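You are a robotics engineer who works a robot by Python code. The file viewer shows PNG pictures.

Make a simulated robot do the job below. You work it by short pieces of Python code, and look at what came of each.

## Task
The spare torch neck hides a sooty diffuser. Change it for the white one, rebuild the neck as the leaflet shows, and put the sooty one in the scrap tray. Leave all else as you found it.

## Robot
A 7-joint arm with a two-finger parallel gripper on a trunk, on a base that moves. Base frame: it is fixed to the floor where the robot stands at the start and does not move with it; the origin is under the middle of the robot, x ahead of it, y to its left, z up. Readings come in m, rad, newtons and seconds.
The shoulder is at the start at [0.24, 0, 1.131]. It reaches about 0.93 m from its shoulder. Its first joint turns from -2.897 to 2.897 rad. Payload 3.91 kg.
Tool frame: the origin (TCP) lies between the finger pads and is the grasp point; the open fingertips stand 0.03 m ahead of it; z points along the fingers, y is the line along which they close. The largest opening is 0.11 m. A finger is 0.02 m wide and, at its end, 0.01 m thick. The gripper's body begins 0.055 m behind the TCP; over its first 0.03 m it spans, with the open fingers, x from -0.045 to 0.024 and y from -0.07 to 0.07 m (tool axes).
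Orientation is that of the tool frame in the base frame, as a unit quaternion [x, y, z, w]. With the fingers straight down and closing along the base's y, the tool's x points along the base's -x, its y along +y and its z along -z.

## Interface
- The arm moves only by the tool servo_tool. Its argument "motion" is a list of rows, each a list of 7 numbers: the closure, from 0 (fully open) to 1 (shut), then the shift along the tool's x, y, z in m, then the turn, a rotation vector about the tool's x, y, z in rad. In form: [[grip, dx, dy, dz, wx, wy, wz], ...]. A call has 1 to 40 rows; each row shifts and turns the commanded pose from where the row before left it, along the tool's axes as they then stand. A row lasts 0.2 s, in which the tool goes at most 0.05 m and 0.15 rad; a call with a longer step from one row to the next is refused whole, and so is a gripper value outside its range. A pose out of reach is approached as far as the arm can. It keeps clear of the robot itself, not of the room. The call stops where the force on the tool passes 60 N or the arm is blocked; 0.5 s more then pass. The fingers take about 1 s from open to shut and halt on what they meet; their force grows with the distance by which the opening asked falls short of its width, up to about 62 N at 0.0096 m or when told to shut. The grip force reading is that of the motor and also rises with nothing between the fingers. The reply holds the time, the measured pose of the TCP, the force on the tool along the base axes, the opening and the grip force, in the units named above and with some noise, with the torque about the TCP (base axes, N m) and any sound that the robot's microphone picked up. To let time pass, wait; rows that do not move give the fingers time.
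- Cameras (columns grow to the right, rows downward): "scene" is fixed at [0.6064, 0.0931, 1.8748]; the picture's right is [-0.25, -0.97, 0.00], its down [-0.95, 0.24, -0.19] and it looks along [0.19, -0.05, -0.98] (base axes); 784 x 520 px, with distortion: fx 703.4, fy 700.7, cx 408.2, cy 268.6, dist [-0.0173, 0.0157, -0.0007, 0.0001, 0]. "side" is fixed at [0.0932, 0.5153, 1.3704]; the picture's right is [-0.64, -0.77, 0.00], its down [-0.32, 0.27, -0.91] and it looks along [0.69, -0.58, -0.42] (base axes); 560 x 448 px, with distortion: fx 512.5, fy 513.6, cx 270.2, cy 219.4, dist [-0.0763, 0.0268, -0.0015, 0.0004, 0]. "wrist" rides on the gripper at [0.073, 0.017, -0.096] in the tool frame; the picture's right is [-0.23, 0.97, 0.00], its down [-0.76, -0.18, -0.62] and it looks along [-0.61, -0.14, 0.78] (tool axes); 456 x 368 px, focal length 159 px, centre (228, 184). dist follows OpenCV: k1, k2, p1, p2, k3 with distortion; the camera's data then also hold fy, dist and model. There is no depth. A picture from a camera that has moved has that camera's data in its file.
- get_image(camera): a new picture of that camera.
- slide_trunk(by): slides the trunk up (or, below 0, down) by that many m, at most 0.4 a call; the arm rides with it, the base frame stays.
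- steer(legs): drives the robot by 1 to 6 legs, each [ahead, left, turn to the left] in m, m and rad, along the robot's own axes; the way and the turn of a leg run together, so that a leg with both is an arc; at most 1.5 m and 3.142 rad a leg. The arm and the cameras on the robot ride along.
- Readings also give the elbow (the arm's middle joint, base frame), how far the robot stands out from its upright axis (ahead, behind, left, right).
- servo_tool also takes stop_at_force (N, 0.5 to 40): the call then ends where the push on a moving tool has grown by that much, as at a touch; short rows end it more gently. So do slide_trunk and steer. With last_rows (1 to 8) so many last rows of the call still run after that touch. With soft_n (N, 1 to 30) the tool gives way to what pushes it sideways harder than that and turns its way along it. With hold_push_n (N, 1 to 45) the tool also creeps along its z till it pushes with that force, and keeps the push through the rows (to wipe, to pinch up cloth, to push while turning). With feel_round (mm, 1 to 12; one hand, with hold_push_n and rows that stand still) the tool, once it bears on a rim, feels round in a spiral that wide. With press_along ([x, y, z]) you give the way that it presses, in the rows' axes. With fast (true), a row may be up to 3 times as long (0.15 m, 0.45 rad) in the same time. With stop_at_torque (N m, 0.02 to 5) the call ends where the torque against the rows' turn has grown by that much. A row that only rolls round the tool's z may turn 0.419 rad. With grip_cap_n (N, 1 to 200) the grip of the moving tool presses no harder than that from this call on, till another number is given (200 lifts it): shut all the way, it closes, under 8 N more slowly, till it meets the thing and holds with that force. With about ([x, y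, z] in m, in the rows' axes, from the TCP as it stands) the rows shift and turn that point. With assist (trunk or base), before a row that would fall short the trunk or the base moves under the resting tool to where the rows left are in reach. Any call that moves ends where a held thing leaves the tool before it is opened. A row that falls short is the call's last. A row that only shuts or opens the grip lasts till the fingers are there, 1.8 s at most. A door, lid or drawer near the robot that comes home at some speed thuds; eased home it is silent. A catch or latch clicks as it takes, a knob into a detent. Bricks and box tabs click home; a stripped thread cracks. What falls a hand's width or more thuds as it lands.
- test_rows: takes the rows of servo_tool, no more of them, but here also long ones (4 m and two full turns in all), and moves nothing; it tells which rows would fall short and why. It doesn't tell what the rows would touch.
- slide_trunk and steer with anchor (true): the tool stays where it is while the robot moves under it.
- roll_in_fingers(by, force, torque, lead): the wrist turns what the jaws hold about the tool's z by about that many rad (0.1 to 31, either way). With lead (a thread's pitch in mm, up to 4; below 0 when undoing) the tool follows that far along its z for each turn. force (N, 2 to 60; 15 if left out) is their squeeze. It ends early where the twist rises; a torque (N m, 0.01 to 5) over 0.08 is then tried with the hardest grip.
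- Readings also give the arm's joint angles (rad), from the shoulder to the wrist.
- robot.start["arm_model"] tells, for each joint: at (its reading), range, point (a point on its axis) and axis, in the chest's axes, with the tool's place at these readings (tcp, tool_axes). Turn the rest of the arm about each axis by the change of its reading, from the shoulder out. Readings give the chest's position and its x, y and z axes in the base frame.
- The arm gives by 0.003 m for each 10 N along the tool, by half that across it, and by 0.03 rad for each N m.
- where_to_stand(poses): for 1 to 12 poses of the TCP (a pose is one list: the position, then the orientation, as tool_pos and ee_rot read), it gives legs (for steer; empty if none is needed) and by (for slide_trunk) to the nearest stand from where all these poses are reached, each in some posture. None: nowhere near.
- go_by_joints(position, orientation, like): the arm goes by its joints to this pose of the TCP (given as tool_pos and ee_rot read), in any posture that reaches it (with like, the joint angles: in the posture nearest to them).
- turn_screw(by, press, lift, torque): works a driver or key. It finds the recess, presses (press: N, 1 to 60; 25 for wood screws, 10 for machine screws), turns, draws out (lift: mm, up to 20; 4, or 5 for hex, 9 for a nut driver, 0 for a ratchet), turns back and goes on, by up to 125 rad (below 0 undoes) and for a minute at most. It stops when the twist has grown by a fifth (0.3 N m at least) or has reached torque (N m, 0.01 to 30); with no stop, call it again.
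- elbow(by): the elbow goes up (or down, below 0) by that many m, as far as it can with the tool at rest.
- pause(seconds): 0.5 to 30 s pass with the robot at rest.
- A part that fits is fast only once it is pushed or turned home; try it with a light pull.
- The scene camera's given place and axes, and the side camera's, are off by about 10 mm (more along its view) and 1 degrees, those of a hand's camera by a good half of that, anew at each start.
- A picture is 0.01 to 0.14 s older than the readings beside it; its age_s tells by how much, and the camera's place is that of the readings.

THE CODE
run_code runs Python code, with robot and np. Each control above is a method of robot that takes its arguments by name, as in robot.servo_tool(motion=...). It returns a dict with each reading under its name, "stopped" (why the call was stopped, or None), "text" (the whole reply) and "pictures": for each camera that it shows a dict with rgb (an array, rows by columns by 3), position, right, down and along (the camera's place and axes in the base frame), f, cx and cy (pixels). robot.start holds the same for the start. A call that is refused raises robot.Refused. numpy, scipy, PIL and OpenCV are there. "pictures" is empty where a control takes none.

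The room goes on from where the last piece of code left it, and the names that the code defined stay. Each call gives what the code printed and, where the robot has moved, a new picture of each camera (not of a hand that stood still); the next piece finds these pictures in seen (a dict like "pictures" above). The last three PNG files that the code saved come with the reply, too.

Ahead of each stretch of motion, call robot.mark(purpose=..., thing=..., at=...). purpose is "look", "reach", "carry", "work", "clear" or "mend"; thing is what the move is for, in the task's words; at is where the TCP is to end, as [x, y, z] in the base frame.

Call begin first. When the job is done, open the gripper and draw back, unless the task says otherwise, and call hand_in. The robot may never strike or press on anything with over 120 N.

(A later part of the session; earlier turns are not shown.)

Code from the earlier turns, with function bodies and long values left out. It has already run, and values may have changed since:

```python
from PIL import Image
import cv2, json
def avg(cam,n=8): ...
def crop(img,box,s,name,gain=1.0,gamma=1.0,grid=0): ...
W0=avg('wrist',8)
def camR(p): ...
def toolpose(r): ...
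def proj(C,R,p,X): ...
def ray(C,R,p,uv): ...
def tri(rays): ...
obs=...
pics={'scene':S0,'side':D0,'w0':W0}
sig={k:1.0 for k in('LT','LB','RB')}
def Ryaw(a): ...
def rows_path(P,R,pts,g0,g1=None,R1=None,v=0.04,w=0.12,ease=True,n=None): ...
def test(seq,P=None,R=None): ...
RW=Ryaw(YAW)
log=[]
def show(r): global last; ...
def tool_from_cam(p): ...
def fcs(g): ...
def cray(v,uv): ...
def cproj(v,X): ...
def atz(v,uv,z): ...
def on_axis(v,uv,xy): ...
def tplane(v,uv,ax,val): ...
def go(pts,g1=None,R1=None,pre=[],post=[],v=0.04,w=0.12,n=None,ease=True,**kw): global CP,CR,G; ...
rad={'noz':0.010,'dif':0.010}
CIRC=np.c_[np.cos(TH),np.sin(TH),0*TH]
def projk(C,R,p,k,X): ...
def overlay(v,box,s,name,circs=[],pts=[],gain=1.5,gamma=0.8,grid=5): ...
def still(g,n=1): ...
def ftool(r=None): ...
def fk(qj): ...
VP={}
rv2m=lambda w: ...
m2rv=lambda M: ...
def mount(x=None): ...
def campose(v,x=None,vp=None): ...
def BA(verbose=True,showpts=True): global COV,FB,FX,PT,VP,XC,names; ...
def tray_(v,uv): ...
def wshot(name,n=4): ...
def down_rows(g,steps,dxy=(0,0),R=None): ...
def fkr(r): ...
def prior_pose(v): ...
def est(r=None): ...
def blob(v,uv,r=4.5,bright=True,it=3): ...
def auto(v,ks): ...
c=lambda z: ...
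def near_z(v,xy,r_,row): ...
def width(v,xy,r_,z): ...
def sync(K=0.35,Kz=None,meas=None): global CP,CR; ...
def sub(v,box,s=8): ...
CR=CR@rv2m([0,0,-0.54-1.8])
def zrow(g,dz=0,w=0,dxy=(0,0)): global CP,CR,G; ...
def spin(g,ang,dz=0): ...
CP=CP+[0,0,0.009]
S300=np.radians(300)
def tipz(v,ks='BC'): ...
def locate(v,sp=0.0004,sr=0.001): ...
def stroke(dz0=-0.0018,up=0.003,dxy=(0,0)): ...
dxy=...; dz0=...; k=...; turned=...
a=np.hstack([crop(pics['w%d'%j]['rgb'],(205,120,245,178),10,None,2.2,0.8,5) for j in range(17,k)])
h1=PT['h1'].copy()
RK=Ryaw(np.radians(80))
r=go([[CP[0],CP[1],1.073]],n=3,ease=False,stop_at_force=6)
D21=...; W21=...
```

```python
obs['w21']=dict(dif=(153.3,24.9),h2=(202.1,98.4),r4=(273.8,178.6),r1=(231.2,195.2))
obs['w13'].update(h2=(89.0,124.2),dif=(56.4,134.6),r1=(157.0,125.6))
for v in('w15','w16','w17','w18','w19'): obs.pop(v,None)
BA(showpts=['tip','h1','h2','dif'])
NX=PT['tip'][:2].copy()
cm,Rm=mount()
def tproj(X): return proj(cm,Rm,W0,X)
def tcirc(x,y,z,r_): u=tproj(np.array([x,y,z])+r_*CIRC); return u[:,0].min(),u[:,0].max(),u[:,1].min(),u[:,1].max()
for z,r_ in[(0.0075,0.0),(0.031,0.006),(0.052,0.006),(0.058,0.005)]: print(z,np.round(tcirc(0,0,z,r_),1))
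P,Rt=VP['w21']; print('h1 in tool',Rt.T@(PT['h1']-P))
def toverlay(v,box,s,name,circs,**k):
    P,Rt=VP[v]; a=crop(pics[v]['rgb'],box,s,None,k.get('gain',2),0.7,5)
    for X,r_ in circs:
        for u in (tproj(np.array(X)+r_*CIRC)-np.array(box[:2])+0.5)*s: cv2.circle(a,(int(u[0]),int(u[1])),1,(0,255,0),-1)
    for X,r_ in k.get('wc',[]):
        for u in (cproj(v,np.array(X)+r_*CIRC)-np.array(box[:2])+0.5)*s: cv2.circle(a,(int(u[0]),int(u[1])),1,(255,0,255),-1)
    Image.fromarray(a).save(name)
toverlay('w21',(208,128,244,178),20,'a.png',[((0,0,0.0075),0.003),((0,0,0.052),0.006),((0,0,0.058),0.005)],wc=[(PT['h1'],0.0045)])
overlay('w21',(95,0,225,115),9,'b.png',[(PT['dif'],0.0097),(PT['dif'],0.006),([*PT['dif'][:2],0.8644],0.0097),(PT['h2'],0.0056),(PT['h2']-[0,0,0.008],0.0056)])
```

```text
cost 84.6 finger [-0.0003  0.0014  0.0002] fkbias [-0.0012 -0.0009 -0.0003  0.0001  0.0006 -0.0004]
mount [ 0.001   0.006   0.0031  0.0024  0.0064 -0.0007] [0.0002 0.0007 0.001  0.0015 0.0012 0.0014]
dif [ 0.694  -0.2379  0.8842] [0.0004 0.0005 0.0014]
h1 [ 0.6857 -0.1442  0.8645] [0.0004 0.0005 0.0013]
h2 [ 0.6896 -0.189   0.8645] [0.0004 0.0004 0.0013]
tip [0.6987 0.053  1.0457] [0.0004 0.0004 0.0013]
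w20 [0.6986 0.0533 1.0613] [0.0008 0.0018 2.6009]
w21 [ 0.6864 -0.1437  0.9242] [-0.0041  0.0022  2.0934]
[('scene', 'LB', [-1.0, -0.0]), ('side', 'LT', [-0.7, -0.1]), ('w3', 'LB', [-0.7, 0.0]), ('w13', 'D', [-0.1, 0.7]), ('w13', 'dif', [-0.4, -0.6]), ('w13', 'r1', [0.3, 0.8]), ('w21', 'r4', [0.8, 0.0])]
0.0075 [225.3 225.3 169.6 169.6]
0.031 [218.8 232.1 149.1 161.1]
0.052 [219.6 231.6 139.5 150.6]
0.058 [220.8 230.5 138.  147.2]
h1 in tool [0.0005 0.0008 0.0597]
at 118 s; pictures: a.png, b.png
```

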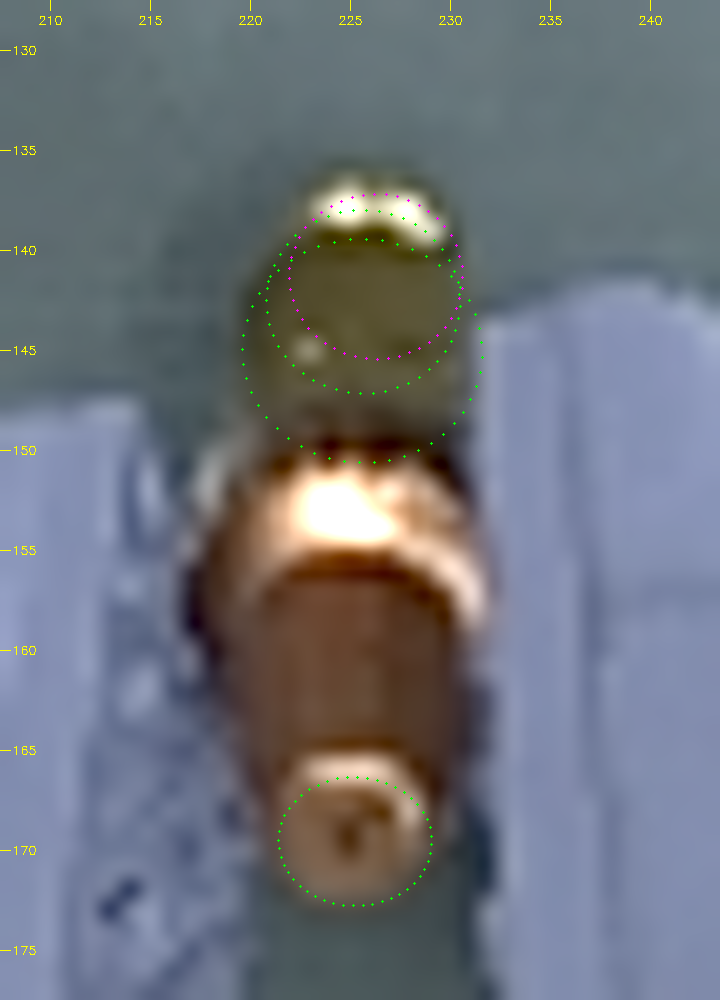

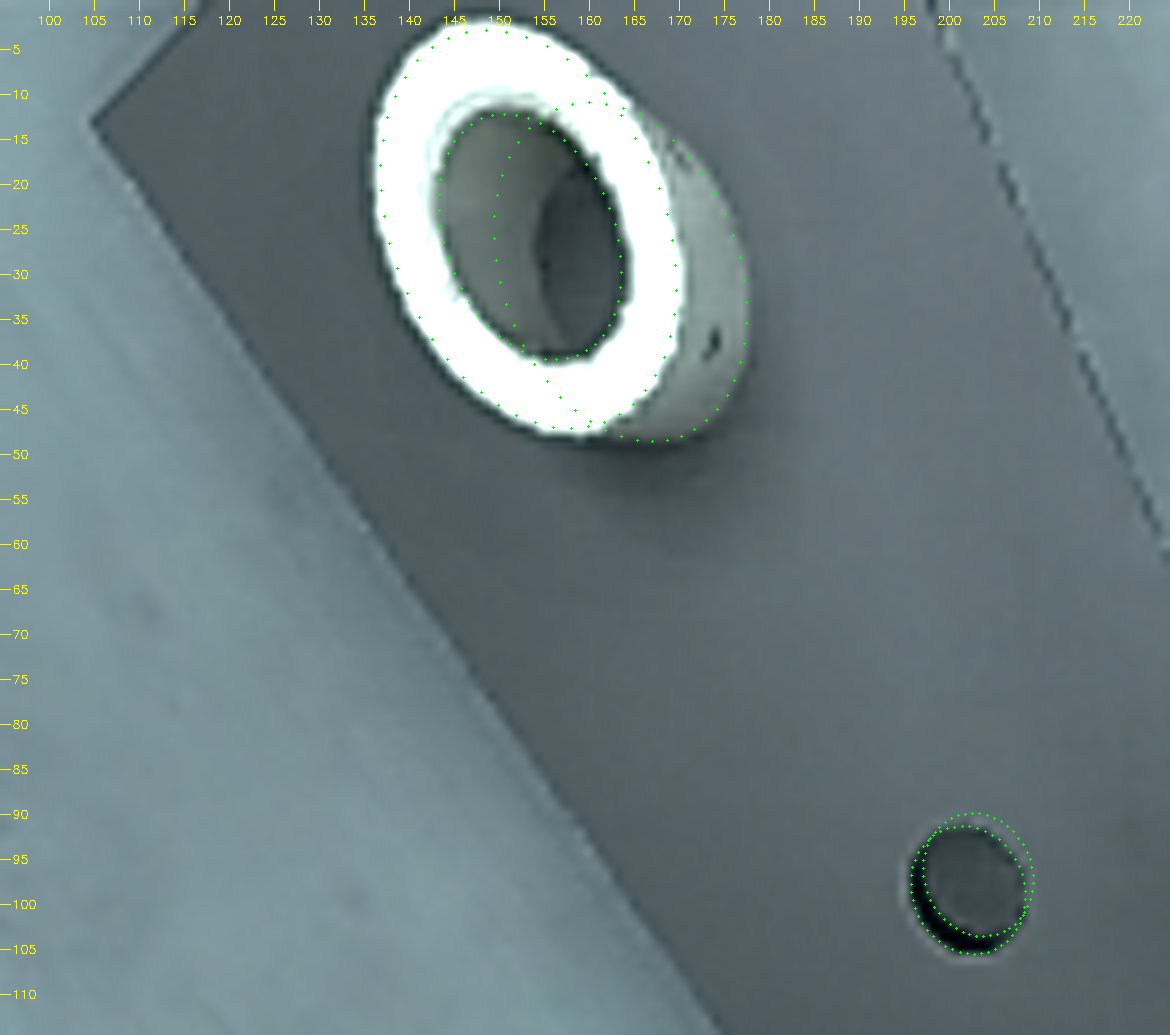

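```python
h2=PT['h2'].copy()
P,Rt=VP['w21']; CP[:2]+=0.35*(P-CP)[:2]; CR=rv2m(0.3*m2rv(Rt@CR.T))@CR
robot.mark(purpose='mend',thing='contact tip with holder',at=[h2[0],h2[1],0.919])
go([[CP[0],CP[1],0.936],[h2[0],h2[1],0.936],[h2[0],h2[1],0.928]],R1=RK,v=0.014,post=still(1,1))
W22=wshot('w22',4)
def endpos(v,z=0.06,off=(0.0003,0)): P,Rt=VP[v]; return P+Rt@np.array([off[0],off[1],z])
print(VP['w22'][0]-CP,'end - hole (mm)',(endpos('w22')-h2)*1e3)
overlay('w22',(150,50,290,200),7,'a.png',[(PT['dif'],0.01),(PT['dif'],0.0062),(h2,0.0056),(PT['h1'],0.0045)],[PT[k] for k in('r3','r4','r1')])
toverlay('w22',(208,128,244,178),20,'b.png',[((0,0,0.0075),0.003),((0,0,0.0595),0.005)],wc=[(h2,0.0056)])
D22=avg('side',8); pics['side22']=D22; overlay('side22',(330,228,372,262),24,'c.png',[(h2,0.0056)],gain=2.2,gamma=.7)
```

```text
t: 120.3
tool_pos: [0.6892, -0.1886, 0.9288]
ee_rot: [-0.642, 0.766, 0.0, -0.001]
wrist_force: [0.5, -0.5, 0.5]
wrist_torque: [-0.03, 0.03, -0.02]
finger_gap: 0.0132
grip_force: 61.8
joint angles: [-0.522, 1.745, 1.691, 1.859, -1.707, -1.405, -2.71]
elbow: [0.5676, 0.1468, 1.189]
joints allow a turn about the tool's z of: [5.585, -0.349]
trunk travel left (down, up): [-0.646, 0.036]
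robot x, y, heading: [-0.0006, 0.0004, -0.003]
stands out: [0.749, 0.34, 0.34, 0.34]
chest position: [0.1395, -0.0003, 1.1303]
chest axes: [[1.0, 0.0, 0.0], [0.0, 1.0, 0.0], [0.0, 0.0, 1.0]]
[-0.0005 -0.0005  0.0015] end - hole (mm) [-0.6435 -0.9559  5.049 ]
at 120 s; pictures: scene, wrist, side, a.png, b.png, c.png
```

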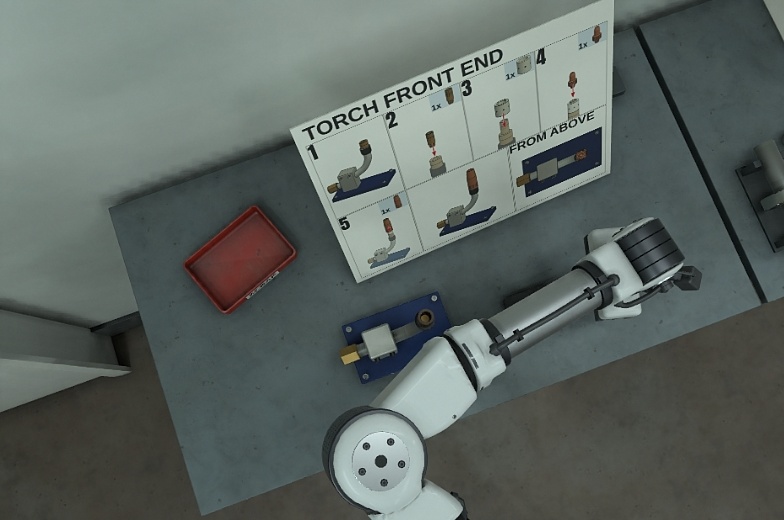

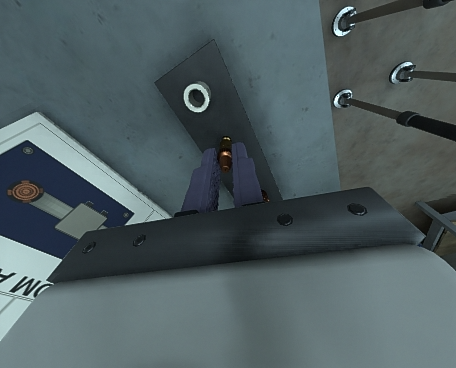

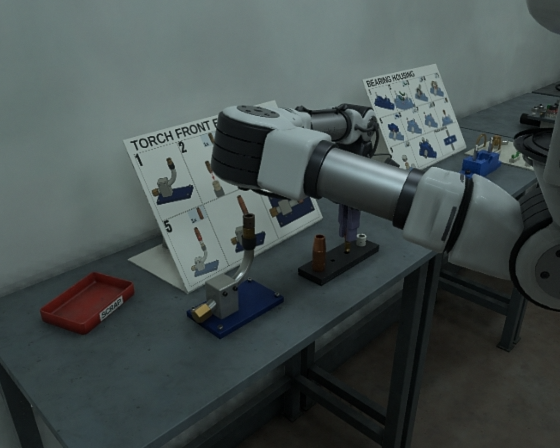

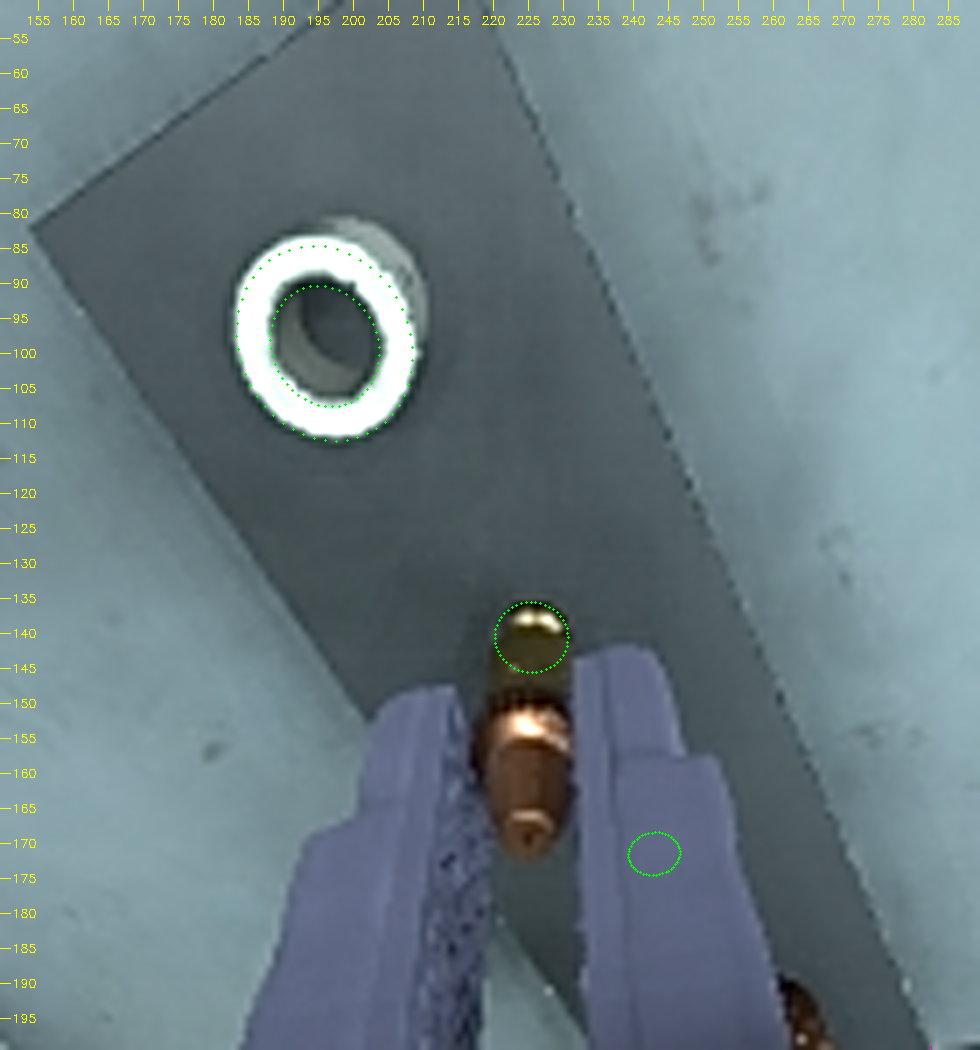

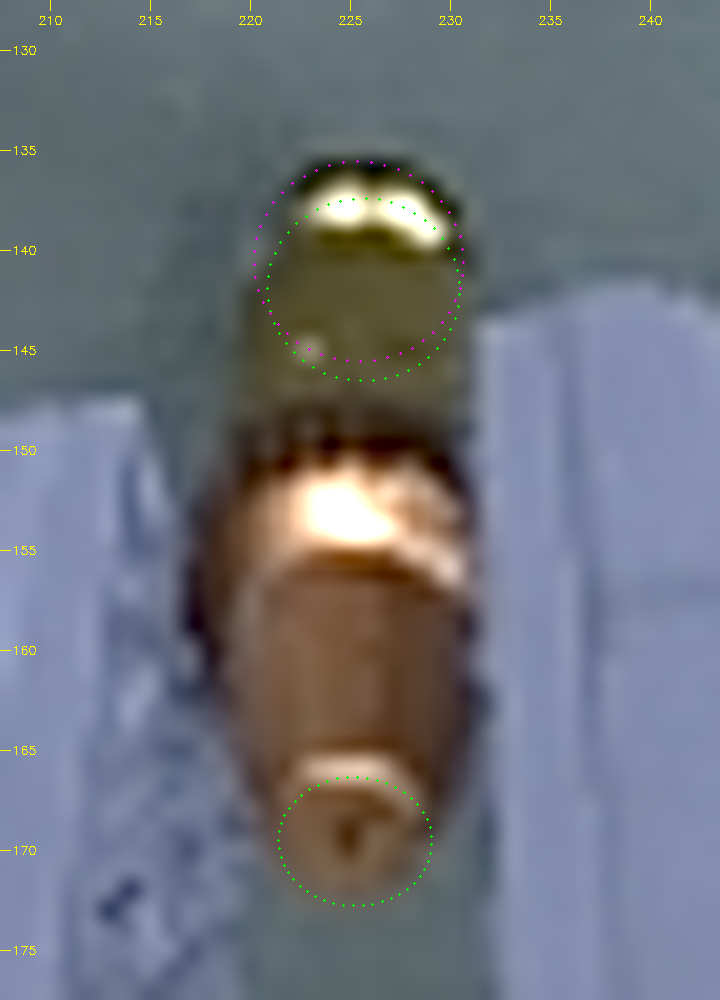

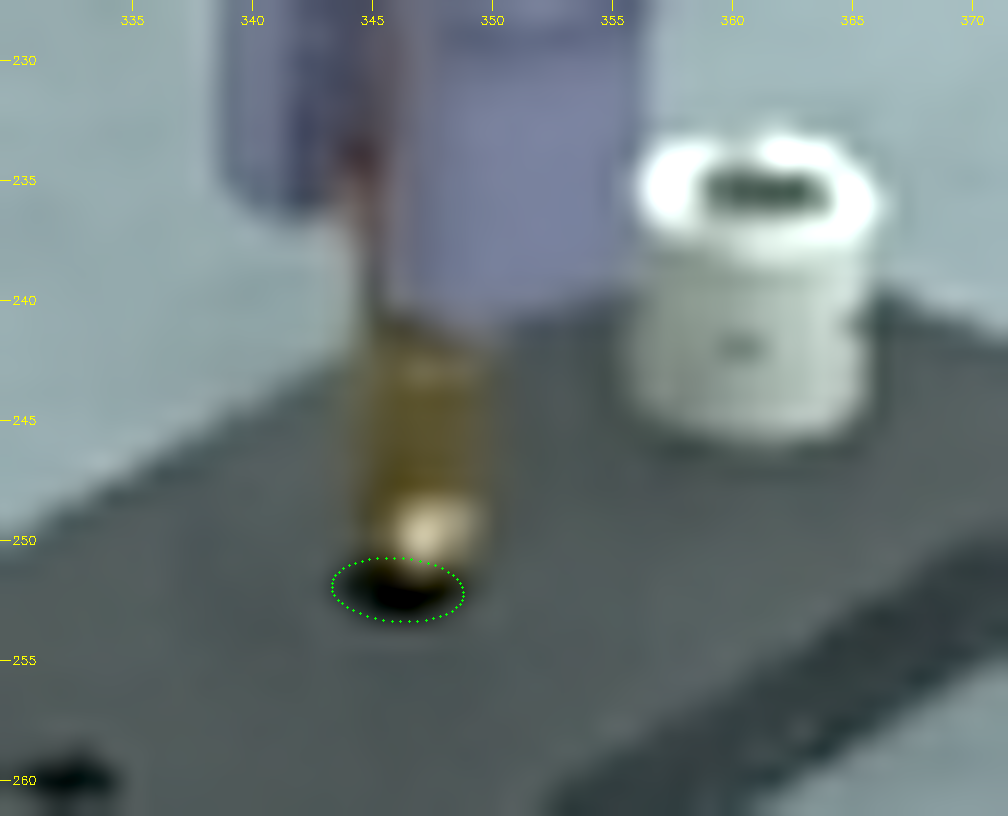

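```python
from scipy.ndimage import map_coordinates
def ringfit(v,X,r_,sign,arc=None,ch=None,rng=2.0,fit_r=True):
    """shift in px that lays the projected circle on the picture's edge; sign=+1: brighter outside"""
    im=pics[v]['rgb']; g=im.mean(2) if ch is None else im@np.array(ch,np.float32)
    u=cproj(v,np.array(X)+r_*CIRC); c0=u.mean(0); t=np.roll(u,-1,0)-np.roll(u,1,0); n=np.c_[t[:,1],-t[:,0]]; n/=np.linalg.norm(n,axis=1)[:,None]
    if ((u-c0)*n).sum()<0: n=-n
    s=np.arange(-rng,rng+.01,.1); A=[];b=[]
    for ui,ni in zip(u,n):
        if arc is not None and not arc(ni): continue
        pts_=ui+s[:,None]*ni; pr=map_coordinates(g,[pts_[:,1],pts_[:,0]],order=3,mode='nearest'); d=sign*np.gradient(pr)
        j=d.argmax()
        if 0<j<len(s)-1: A.append([ni[0],ni[1],1.0 if fit_r else 0]); b.append(s[j])
    A=np.array(A); b=np.array(b); w=np.ones(len(b))
    for _ in range(6):
        x=np.linalg.lstsq(A*w[:,None],b*w,rcond=None)[0]; e=A@x-b; w=1/np.sqrt(1+(e/0.25)**2)
    return (u.max(0)+u.min(0))/2+x[:2],x.round(2),len(b)
o=ringfit('w22',PT['dif'],0.01,-1); i_=ringfit('w22',PT['dif'],0.0062,1); print(o,i_)
print(ringfit('w21',PT['dif'],0.01,-1),ringfit('w21',PT['dif'],0.0062,1))
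obs['w22']=dict(dif=tuple(projk(*campose('w22'),W22,'dif',PT['dif'])+(o[1][:2]+i_[1][:2])/2))
sig['dif']=0.2
locate('w22'); e=endpos('w22')-h2; print('end - hole',e*1e3)
dxy=-e[:2]
r=show(robot.servo_tool(motion=down_rows(1,[0.001,0.0015]+[0.0012]*10,dxy),stop_at_force=4))
CP[:2]+=dxy; P,Rt=sync(K=0.2,Kz=1)
W23=wshot('w23',4); D23=avg('side',8); pics['side23']=D23
toverlay('w23',(208,128,244,178),20,'b.png',[((0,0,0.0075),0.003)],wc=[(h2,0.0056)])
overlay('side23',(330,228,372,262),24,'c.png',[(h2,0.0056)],gain=2.2,gamma=.7)
```

```text
(array([195.8685,  97.5879]), array([-0.03, -1.  ,  0.21]), 48) (array([196.0594,  97.832 ]), array([ 0.12, -1.17,  0.36]), 41)
(array([153.2452,  24.6651]), array([ 0.02, -0.24, -0.02]), 48) (array([153.701 ,  25.6281]), array([ 0.28, -0.17,  0.4 ]), 48)
end - hole [-0.3007 -0.3629  5.1616]
t: 123.2
tool_pos: [0.6897, -0.1887, 0.9183]
ee_rot: [-0.642, 0.766, 0.0, -0.001]
wrist_force: [0.1, 0.6, 0.0]
wrist_torque: [-0.04, -0.04, 0.01]
finger_gap: 0.0132
grip_force: 62.3
joint angles: [-0.518, 1.74, 1.716, 1.857, -1.696, -1.384, -2.71]
elbow: [0.5651, 0.1437, 1.1832]
joints allow a turn about the tool's z of: [5.585, -0.349]
trunk travel left (down, up): [-0.645, 0.038]
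robot x, y, heading: [-0.0006, 0.0004, -0.003]
stands out: [0.749, 0.34, 0.34, 0.34]
chest position: [0.1393, -0.0005, 1.131]
chest axes: [[1.0, 0.0, 0.0], [0.0, 1.0, 0.0], [0.0, 0.0, 1.0]]
stopped in row 12: the force on the tool changed by as much as was asked; the commanded pose now lies on the row's line, as far along as the tool got
est [ 0.6897 -0.1891  0.918 ] minus cmd (mm) [ -0.2  -0.4 -10. ] rot [-0.0013  0.001  -0.0013]
at 123 s; pictures: scene, wrist, side, b.png, c.png
```

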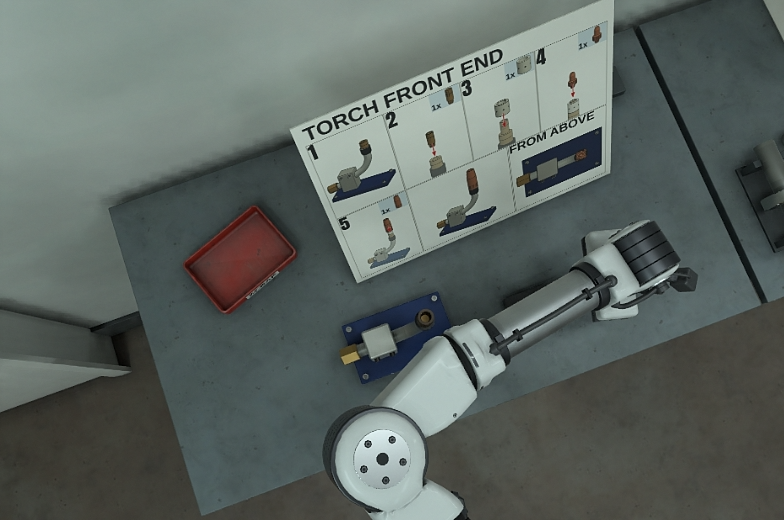

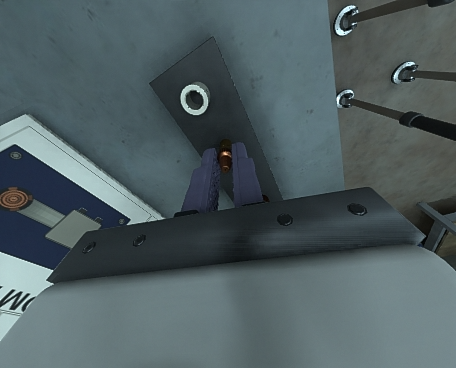

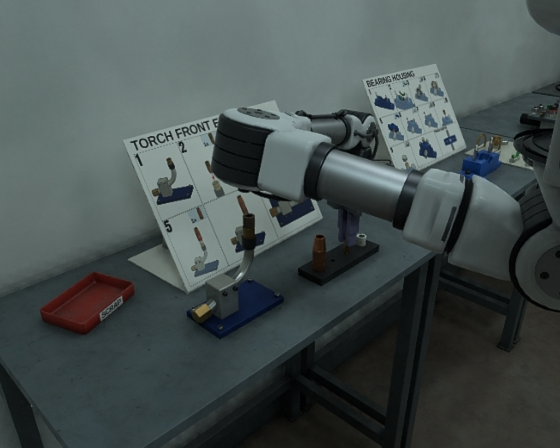

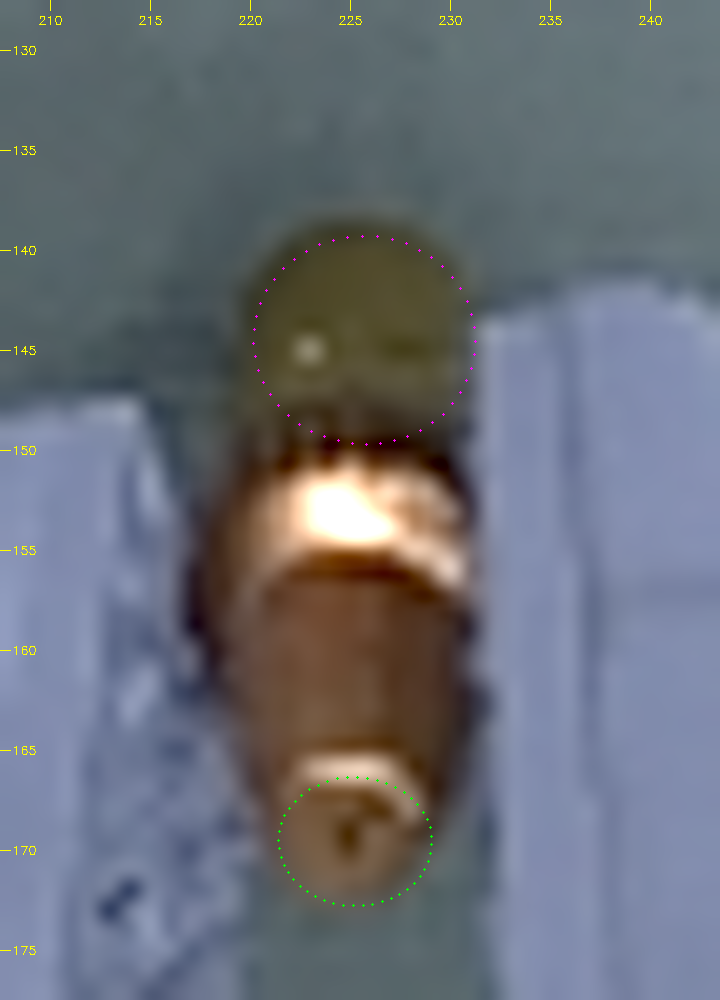

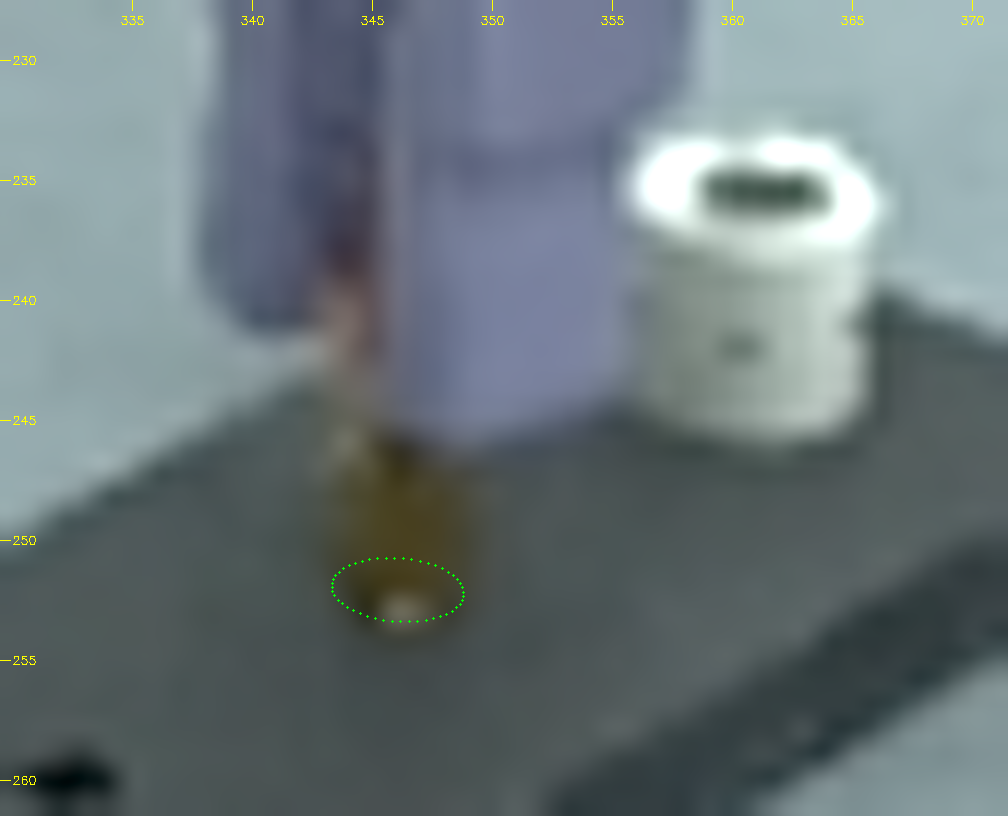

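```python
UNIT_RACK=(CP.copy(),CR.copy()); obs['w23']=dict(dif=tuple(projk(*campose('w23'),W23,'dif',PT['dif'])+(ringfit('w23',PT['dif'],0.01,-1)[1][:2]+ringfit('w23',PT['dif'],0.0062,1)[1][:2])/2)); print(locate('w23')[0])
robot.mark(purpose='clear',thing='contact tip with holder',at=[CP[0],CP[1],0.97])
G=0.75
go([[CP[0],CP[1],0.975]],pre=still(0.75,2),v=0.03,n=3,ease=False)
robot.mark(purpose='reach',thing='sooty diffuser',at=[*NX,1.034])
pts=[[CP[0]+0.002,CP[1]+0.04,1.06],[NX[0],NX[1]-0.03,1.085],[NX[0],NX[1],1.08]]
rows=rows_path(CP,CR,pts,0.75,0.66,RW,v=0.035,w=0.14); rows+=rows_path(np.array(pts[-1]),RW,[[*NX,1.034]],0.66,v=0.02,n=4)+still(0.66,1)
print(robot.test_rows(motion=rows)['text'])
show(robot.servo_tool(motion=rows)); CP=np.array([*NX,1.034]); CR=RW.copy(); G=0.66
W24=wshot('w24',5); auto('w24','ACD'); locate('w24'); sync(meas=VP['w24'])
overlay('w24',(195,120,260,190),15,'a.png',[(c(1.020),0.01),(c(1.020),0.0062),(c(1.0),0.01)],gain=2.2)
S24=avg('scene',6); pics['scene24']=S24; crop(S24['rgb'],(495,245,645,345),8,'b.png',1.6,0.8,10)
overlay('scene21',(410,303,440,333),28,'c.png',[(c(1.020),0.01),(c(1.020),0.0062),(c(0.994),0.005)],gain=1.6)
```

```text
[ 0.6901 -0.1885  0.9181]
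t: 124.9
tool_pos: [0.6892, -0.1872, 0.9758]
ee_rot: [-0.642, 0.766, 0.0, -0.001]
wrist_force: [0.3, -0.6, 0.0]
wrist_torque: [-0.01, -0.01, 0.01]
finger_gap: 0.028
grip_force: 0.2
joint angles: [-0.538, 1.808, 1.621, 1.852, -1.787, -1.456, -2.693]
elbow: [0.5604, 0.1505, 1.2159]
joints allow a turn about the tool's z of: [5.585, -0.349]
trunk travel left (down, up): [-0.645, 0.038]
robot x, y, heading: [-0.0006, 0.0004, -0.003]
stands out: [0.749, 0.34, 0.34, 0.34]
chest position: [0.1399, -0.0002, 1.1304]
chest axes: [[1.0, 0.0, 0.0002], [0.0, 1.0, 0.0], [-0.0002, 0.0, 1.0]]
every row is in reach
t: 129.5
tool_pos: [0.6981, 0.0521, 1.0352]
ee_rot: [0.343, 0.939, -0.001, 0.002]
wrist_force: [-0.1, -0.4, 0.4]
wrist_torque: [-0.01, 0.02, -0.02]
finger_gap: 0.0371
grip_force: 0.1
joint angles: [-1.086, 1.719, 1.386, 1.909, -1.773, -1.689, -0.15]
elbow: [0.4356, 0.2979, 1.1885]
joints allow a turn about the tool's z of: [3.142, -2.967]
trunk travel left (down, up): [-0.645, 0.038]
robot x, y, heading: [-0.0006, 0.0004, -0.003]
stands out: [0.752, 0.34, 0.366, 0.34]
chest position: [0.14, -0.0004, 1.1286]
chest axes: [[1.0, 0.0, -0.0001], [0.0, 1.0, 0.0], [0.0001, 0.0, 1.0]]
w24 A (290.55, 59.28) [-0.23 -0.26]
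w24 C (197.52, 117.76) [-0.04 -0.14]
w24 D (246.61, 17.5) [ 0.17 -0.27]
est [0.698  0.0522 1.0352] minus cmd (mm) [-0.8 -0.8  1.2] rot [-0.0029 -0.0026 -0.0017]
at 129 s; pictures: scene, wrist, side, a.png, b.png, c.png
```

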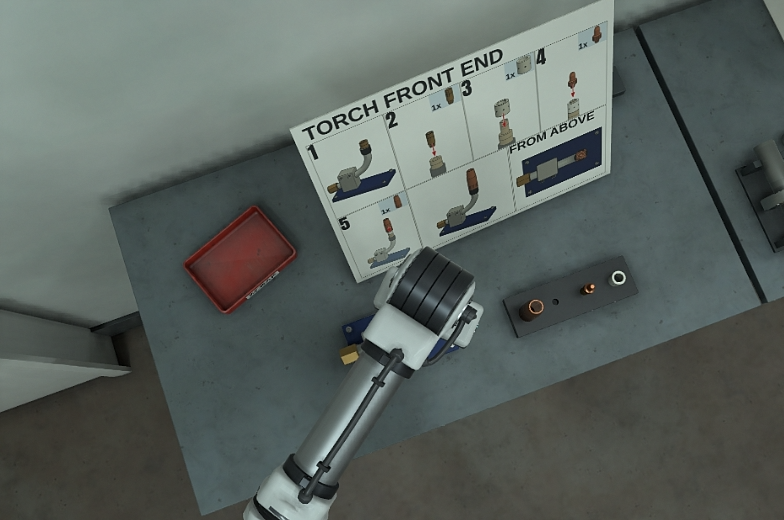

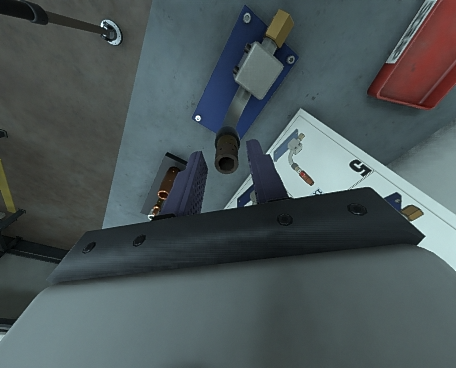

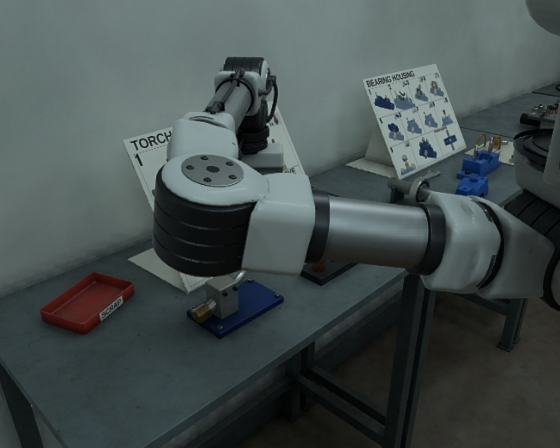

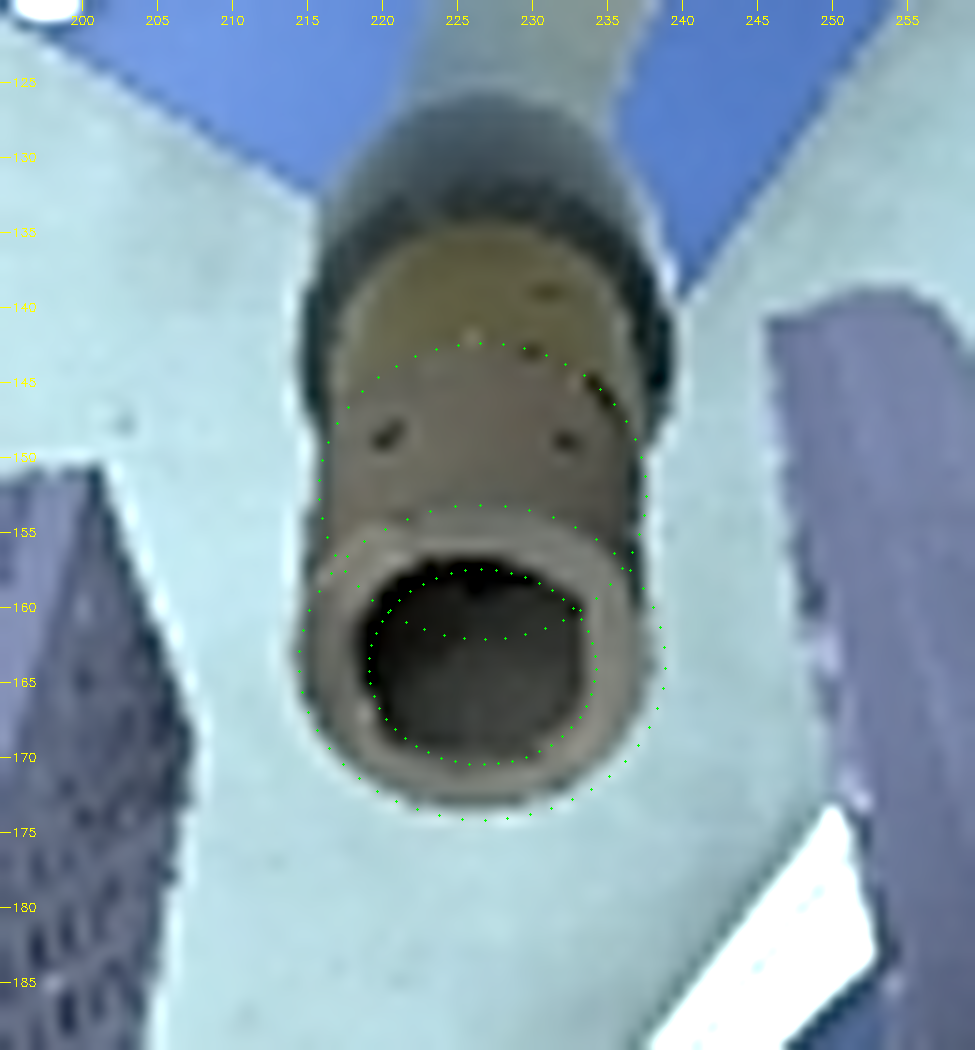

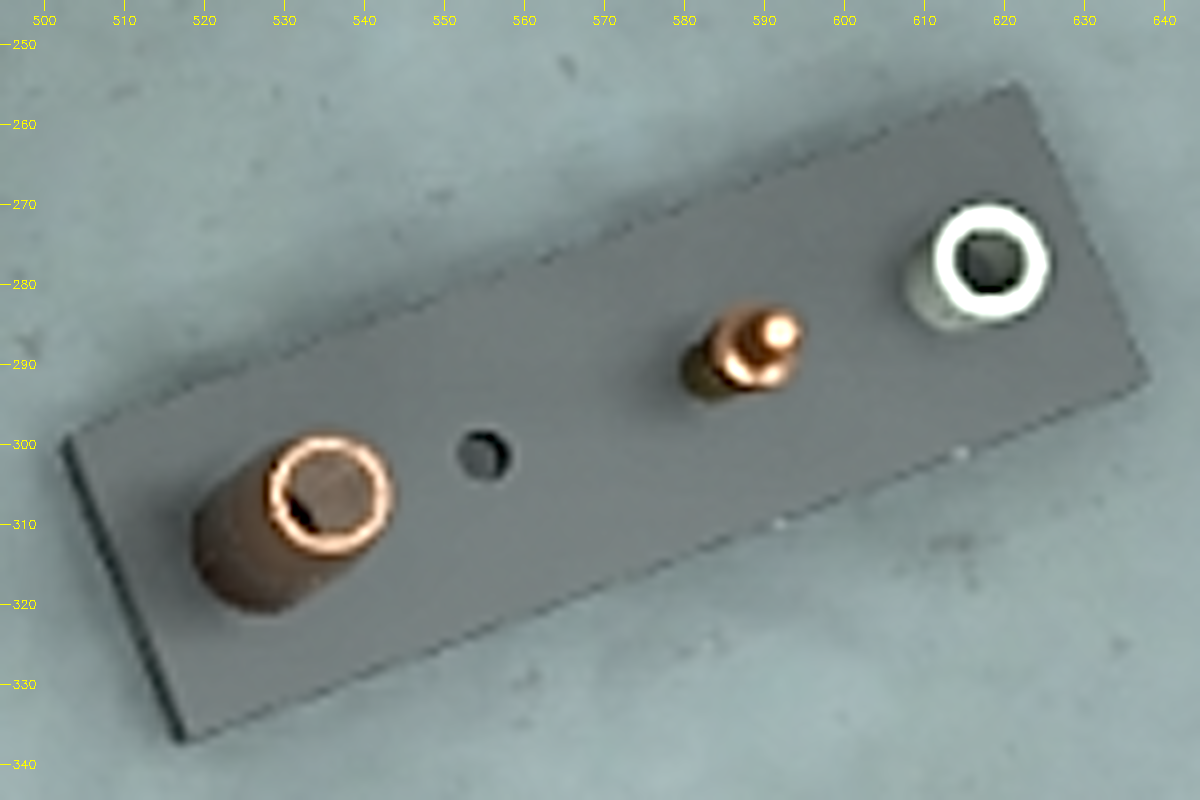

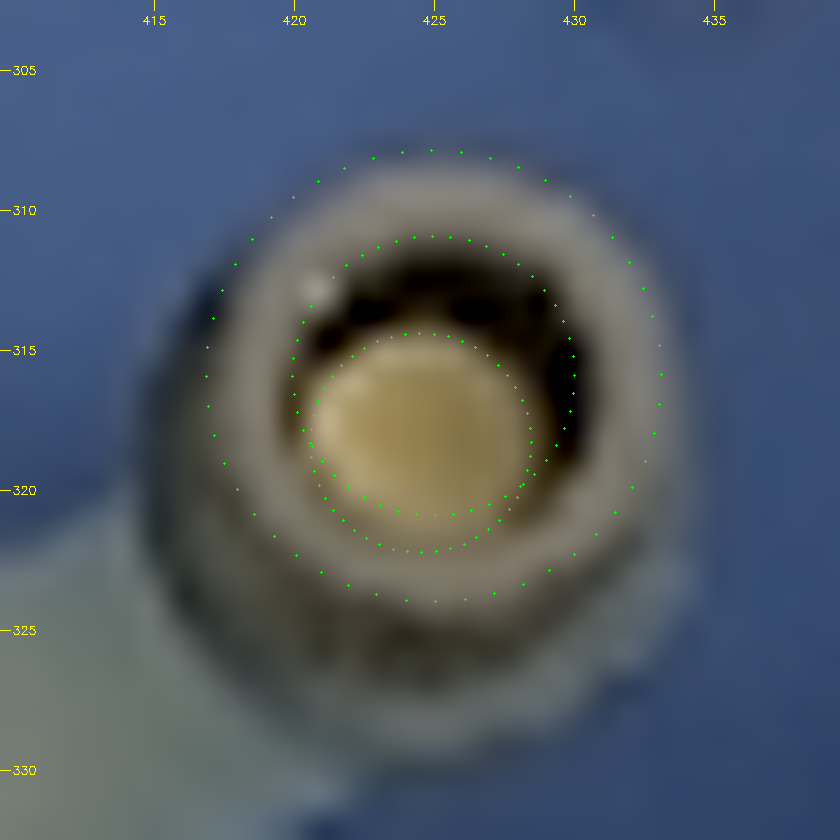

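```python
trc=[tri([cray('scene',a),cray('side',b)])[0] for a,b in [((183,264),(41,309)),((223.5,312),(85,323)),((295,251),(135,286)),((254,205),(95,272))]]
print(np.array(trc)); TC=atz('scene',(238.9,258),0.875); print(TC)
TP=TC[:2]+[-0.008,0.008]
robot.mark(purpose='reach',thing='sooty diffuser',at=list(CP))
r=show(robot.servo_tool(motion=still(1.0,3),grip_cap_n=15)); G=1.0
if 0.018<r['finger_gap']<0.0215:
    robot.mark(purpose='carry',thing='sooty diffuser',at=[*TP,0.89])
    pts=[[CP[0],CP[1],1.066],[0.755,0.215,1.05],[TP[0],TP[1],0.985],[TP[0],TP[1],0.908]]
    t=robot.test_rows(motion=rows_path(CP,CR,pts,1,1,RW,v=0.035))['text']; print(t)
    if t.startswith('every'):
        go(pts,R1=RW,v=0.035)
        W25=wshot('w25',3); crop(W25['rgb'],(100,20,360,230),4.5,'a.png',1.6,0.8,10)
        S25=avg('scene',8); pics['scene25']=S25; overlay('scene25',(410,303,440,333),28,'c.png',[(c(1.0),0.01),(c(1.0),0.005)],gain=1.4)
        D25=avg('side',8); pics['side25']=D25; crop(D25['rgb'],(20,180,300,350),4.5,'b.png',1.8,0.8,10)
```

```text
[[0.8806 0.3647 0.8743]
 [0.7953 0.322  0.874 ]
 [0.858  0.202  0.8645]
 [0.9403 0.2436 0.8728]]
[0.8682 0.2847 0.875 ]
t: 131.8
tool_pos: [0.6981, 0.0521, 1.0352]
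ee_rot: [0.343, 0.939, -0.001, 0.002]
wrist_force: [-0.1, 0.7, -0.3]
mean force: [-0.04, 0.12, -0.17]
wrist_torque: [0.01, -0.04, 0.01]
finger_gap: 0.0186
grip_force: 16.2
joint angles: [-1.086, 1.719, 1.386, 1.909, -1.773, -1.689, -0.15]
elbow: [0.4356, 0.2979, 1.1885]
joints allow a turn about the tool's z of: [3.142, -2.967]
trunk travel left (down, up): [-0.645, 0.038]
robot x, y, heading: [-0.0006, 0.0004, -0.003]
stands out: [0.752, 0.34, 0.366, 0.34]
chest position: [0.1399, -0.0004, 1.1286]
chest axes: [[1.0, 0.0, 0.0], [0.0, 1.0, 0.0], [0.0, 0.0, 1.0]]
every row is in reach
t: 135.1
tool_pos: [0.8612, 0.2927, 0.9074]
ee_rot: [0.342, 0.94, 0.001, 0.0]
wrist_force: [-0.1, -0.2, 0.0]
wrist_torque: [0.0, 0.03, -0.03]
finger_gap: 0.0186
grip_force: 15.2
joint angles: [-0.859, 1.55, 1.573, 0.834, -1.555, -1.553, 0.726]
elbow: [0.5027, 0.2511, 1.1165]
joints allow a turn about the tool's z of: [2.269, -3.665]
trunk travel left (down, up): [-0.645, 0.038]
robot x, y, heading: [-0.0006, 0.0004, -0.003]
stands out: [0.915, 0.34, 0.38, 0.34]
chest position: [0.1396, -0.0006, 1.126]
chest axes: [[1.0, 0.0, 0.0001], [0.0, 1.0, 0.0001], [-0.0001, -0.0001, 1.0]]
at 135 s; pictures: scene, wrist, side, a.png, c.png, b.png
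```

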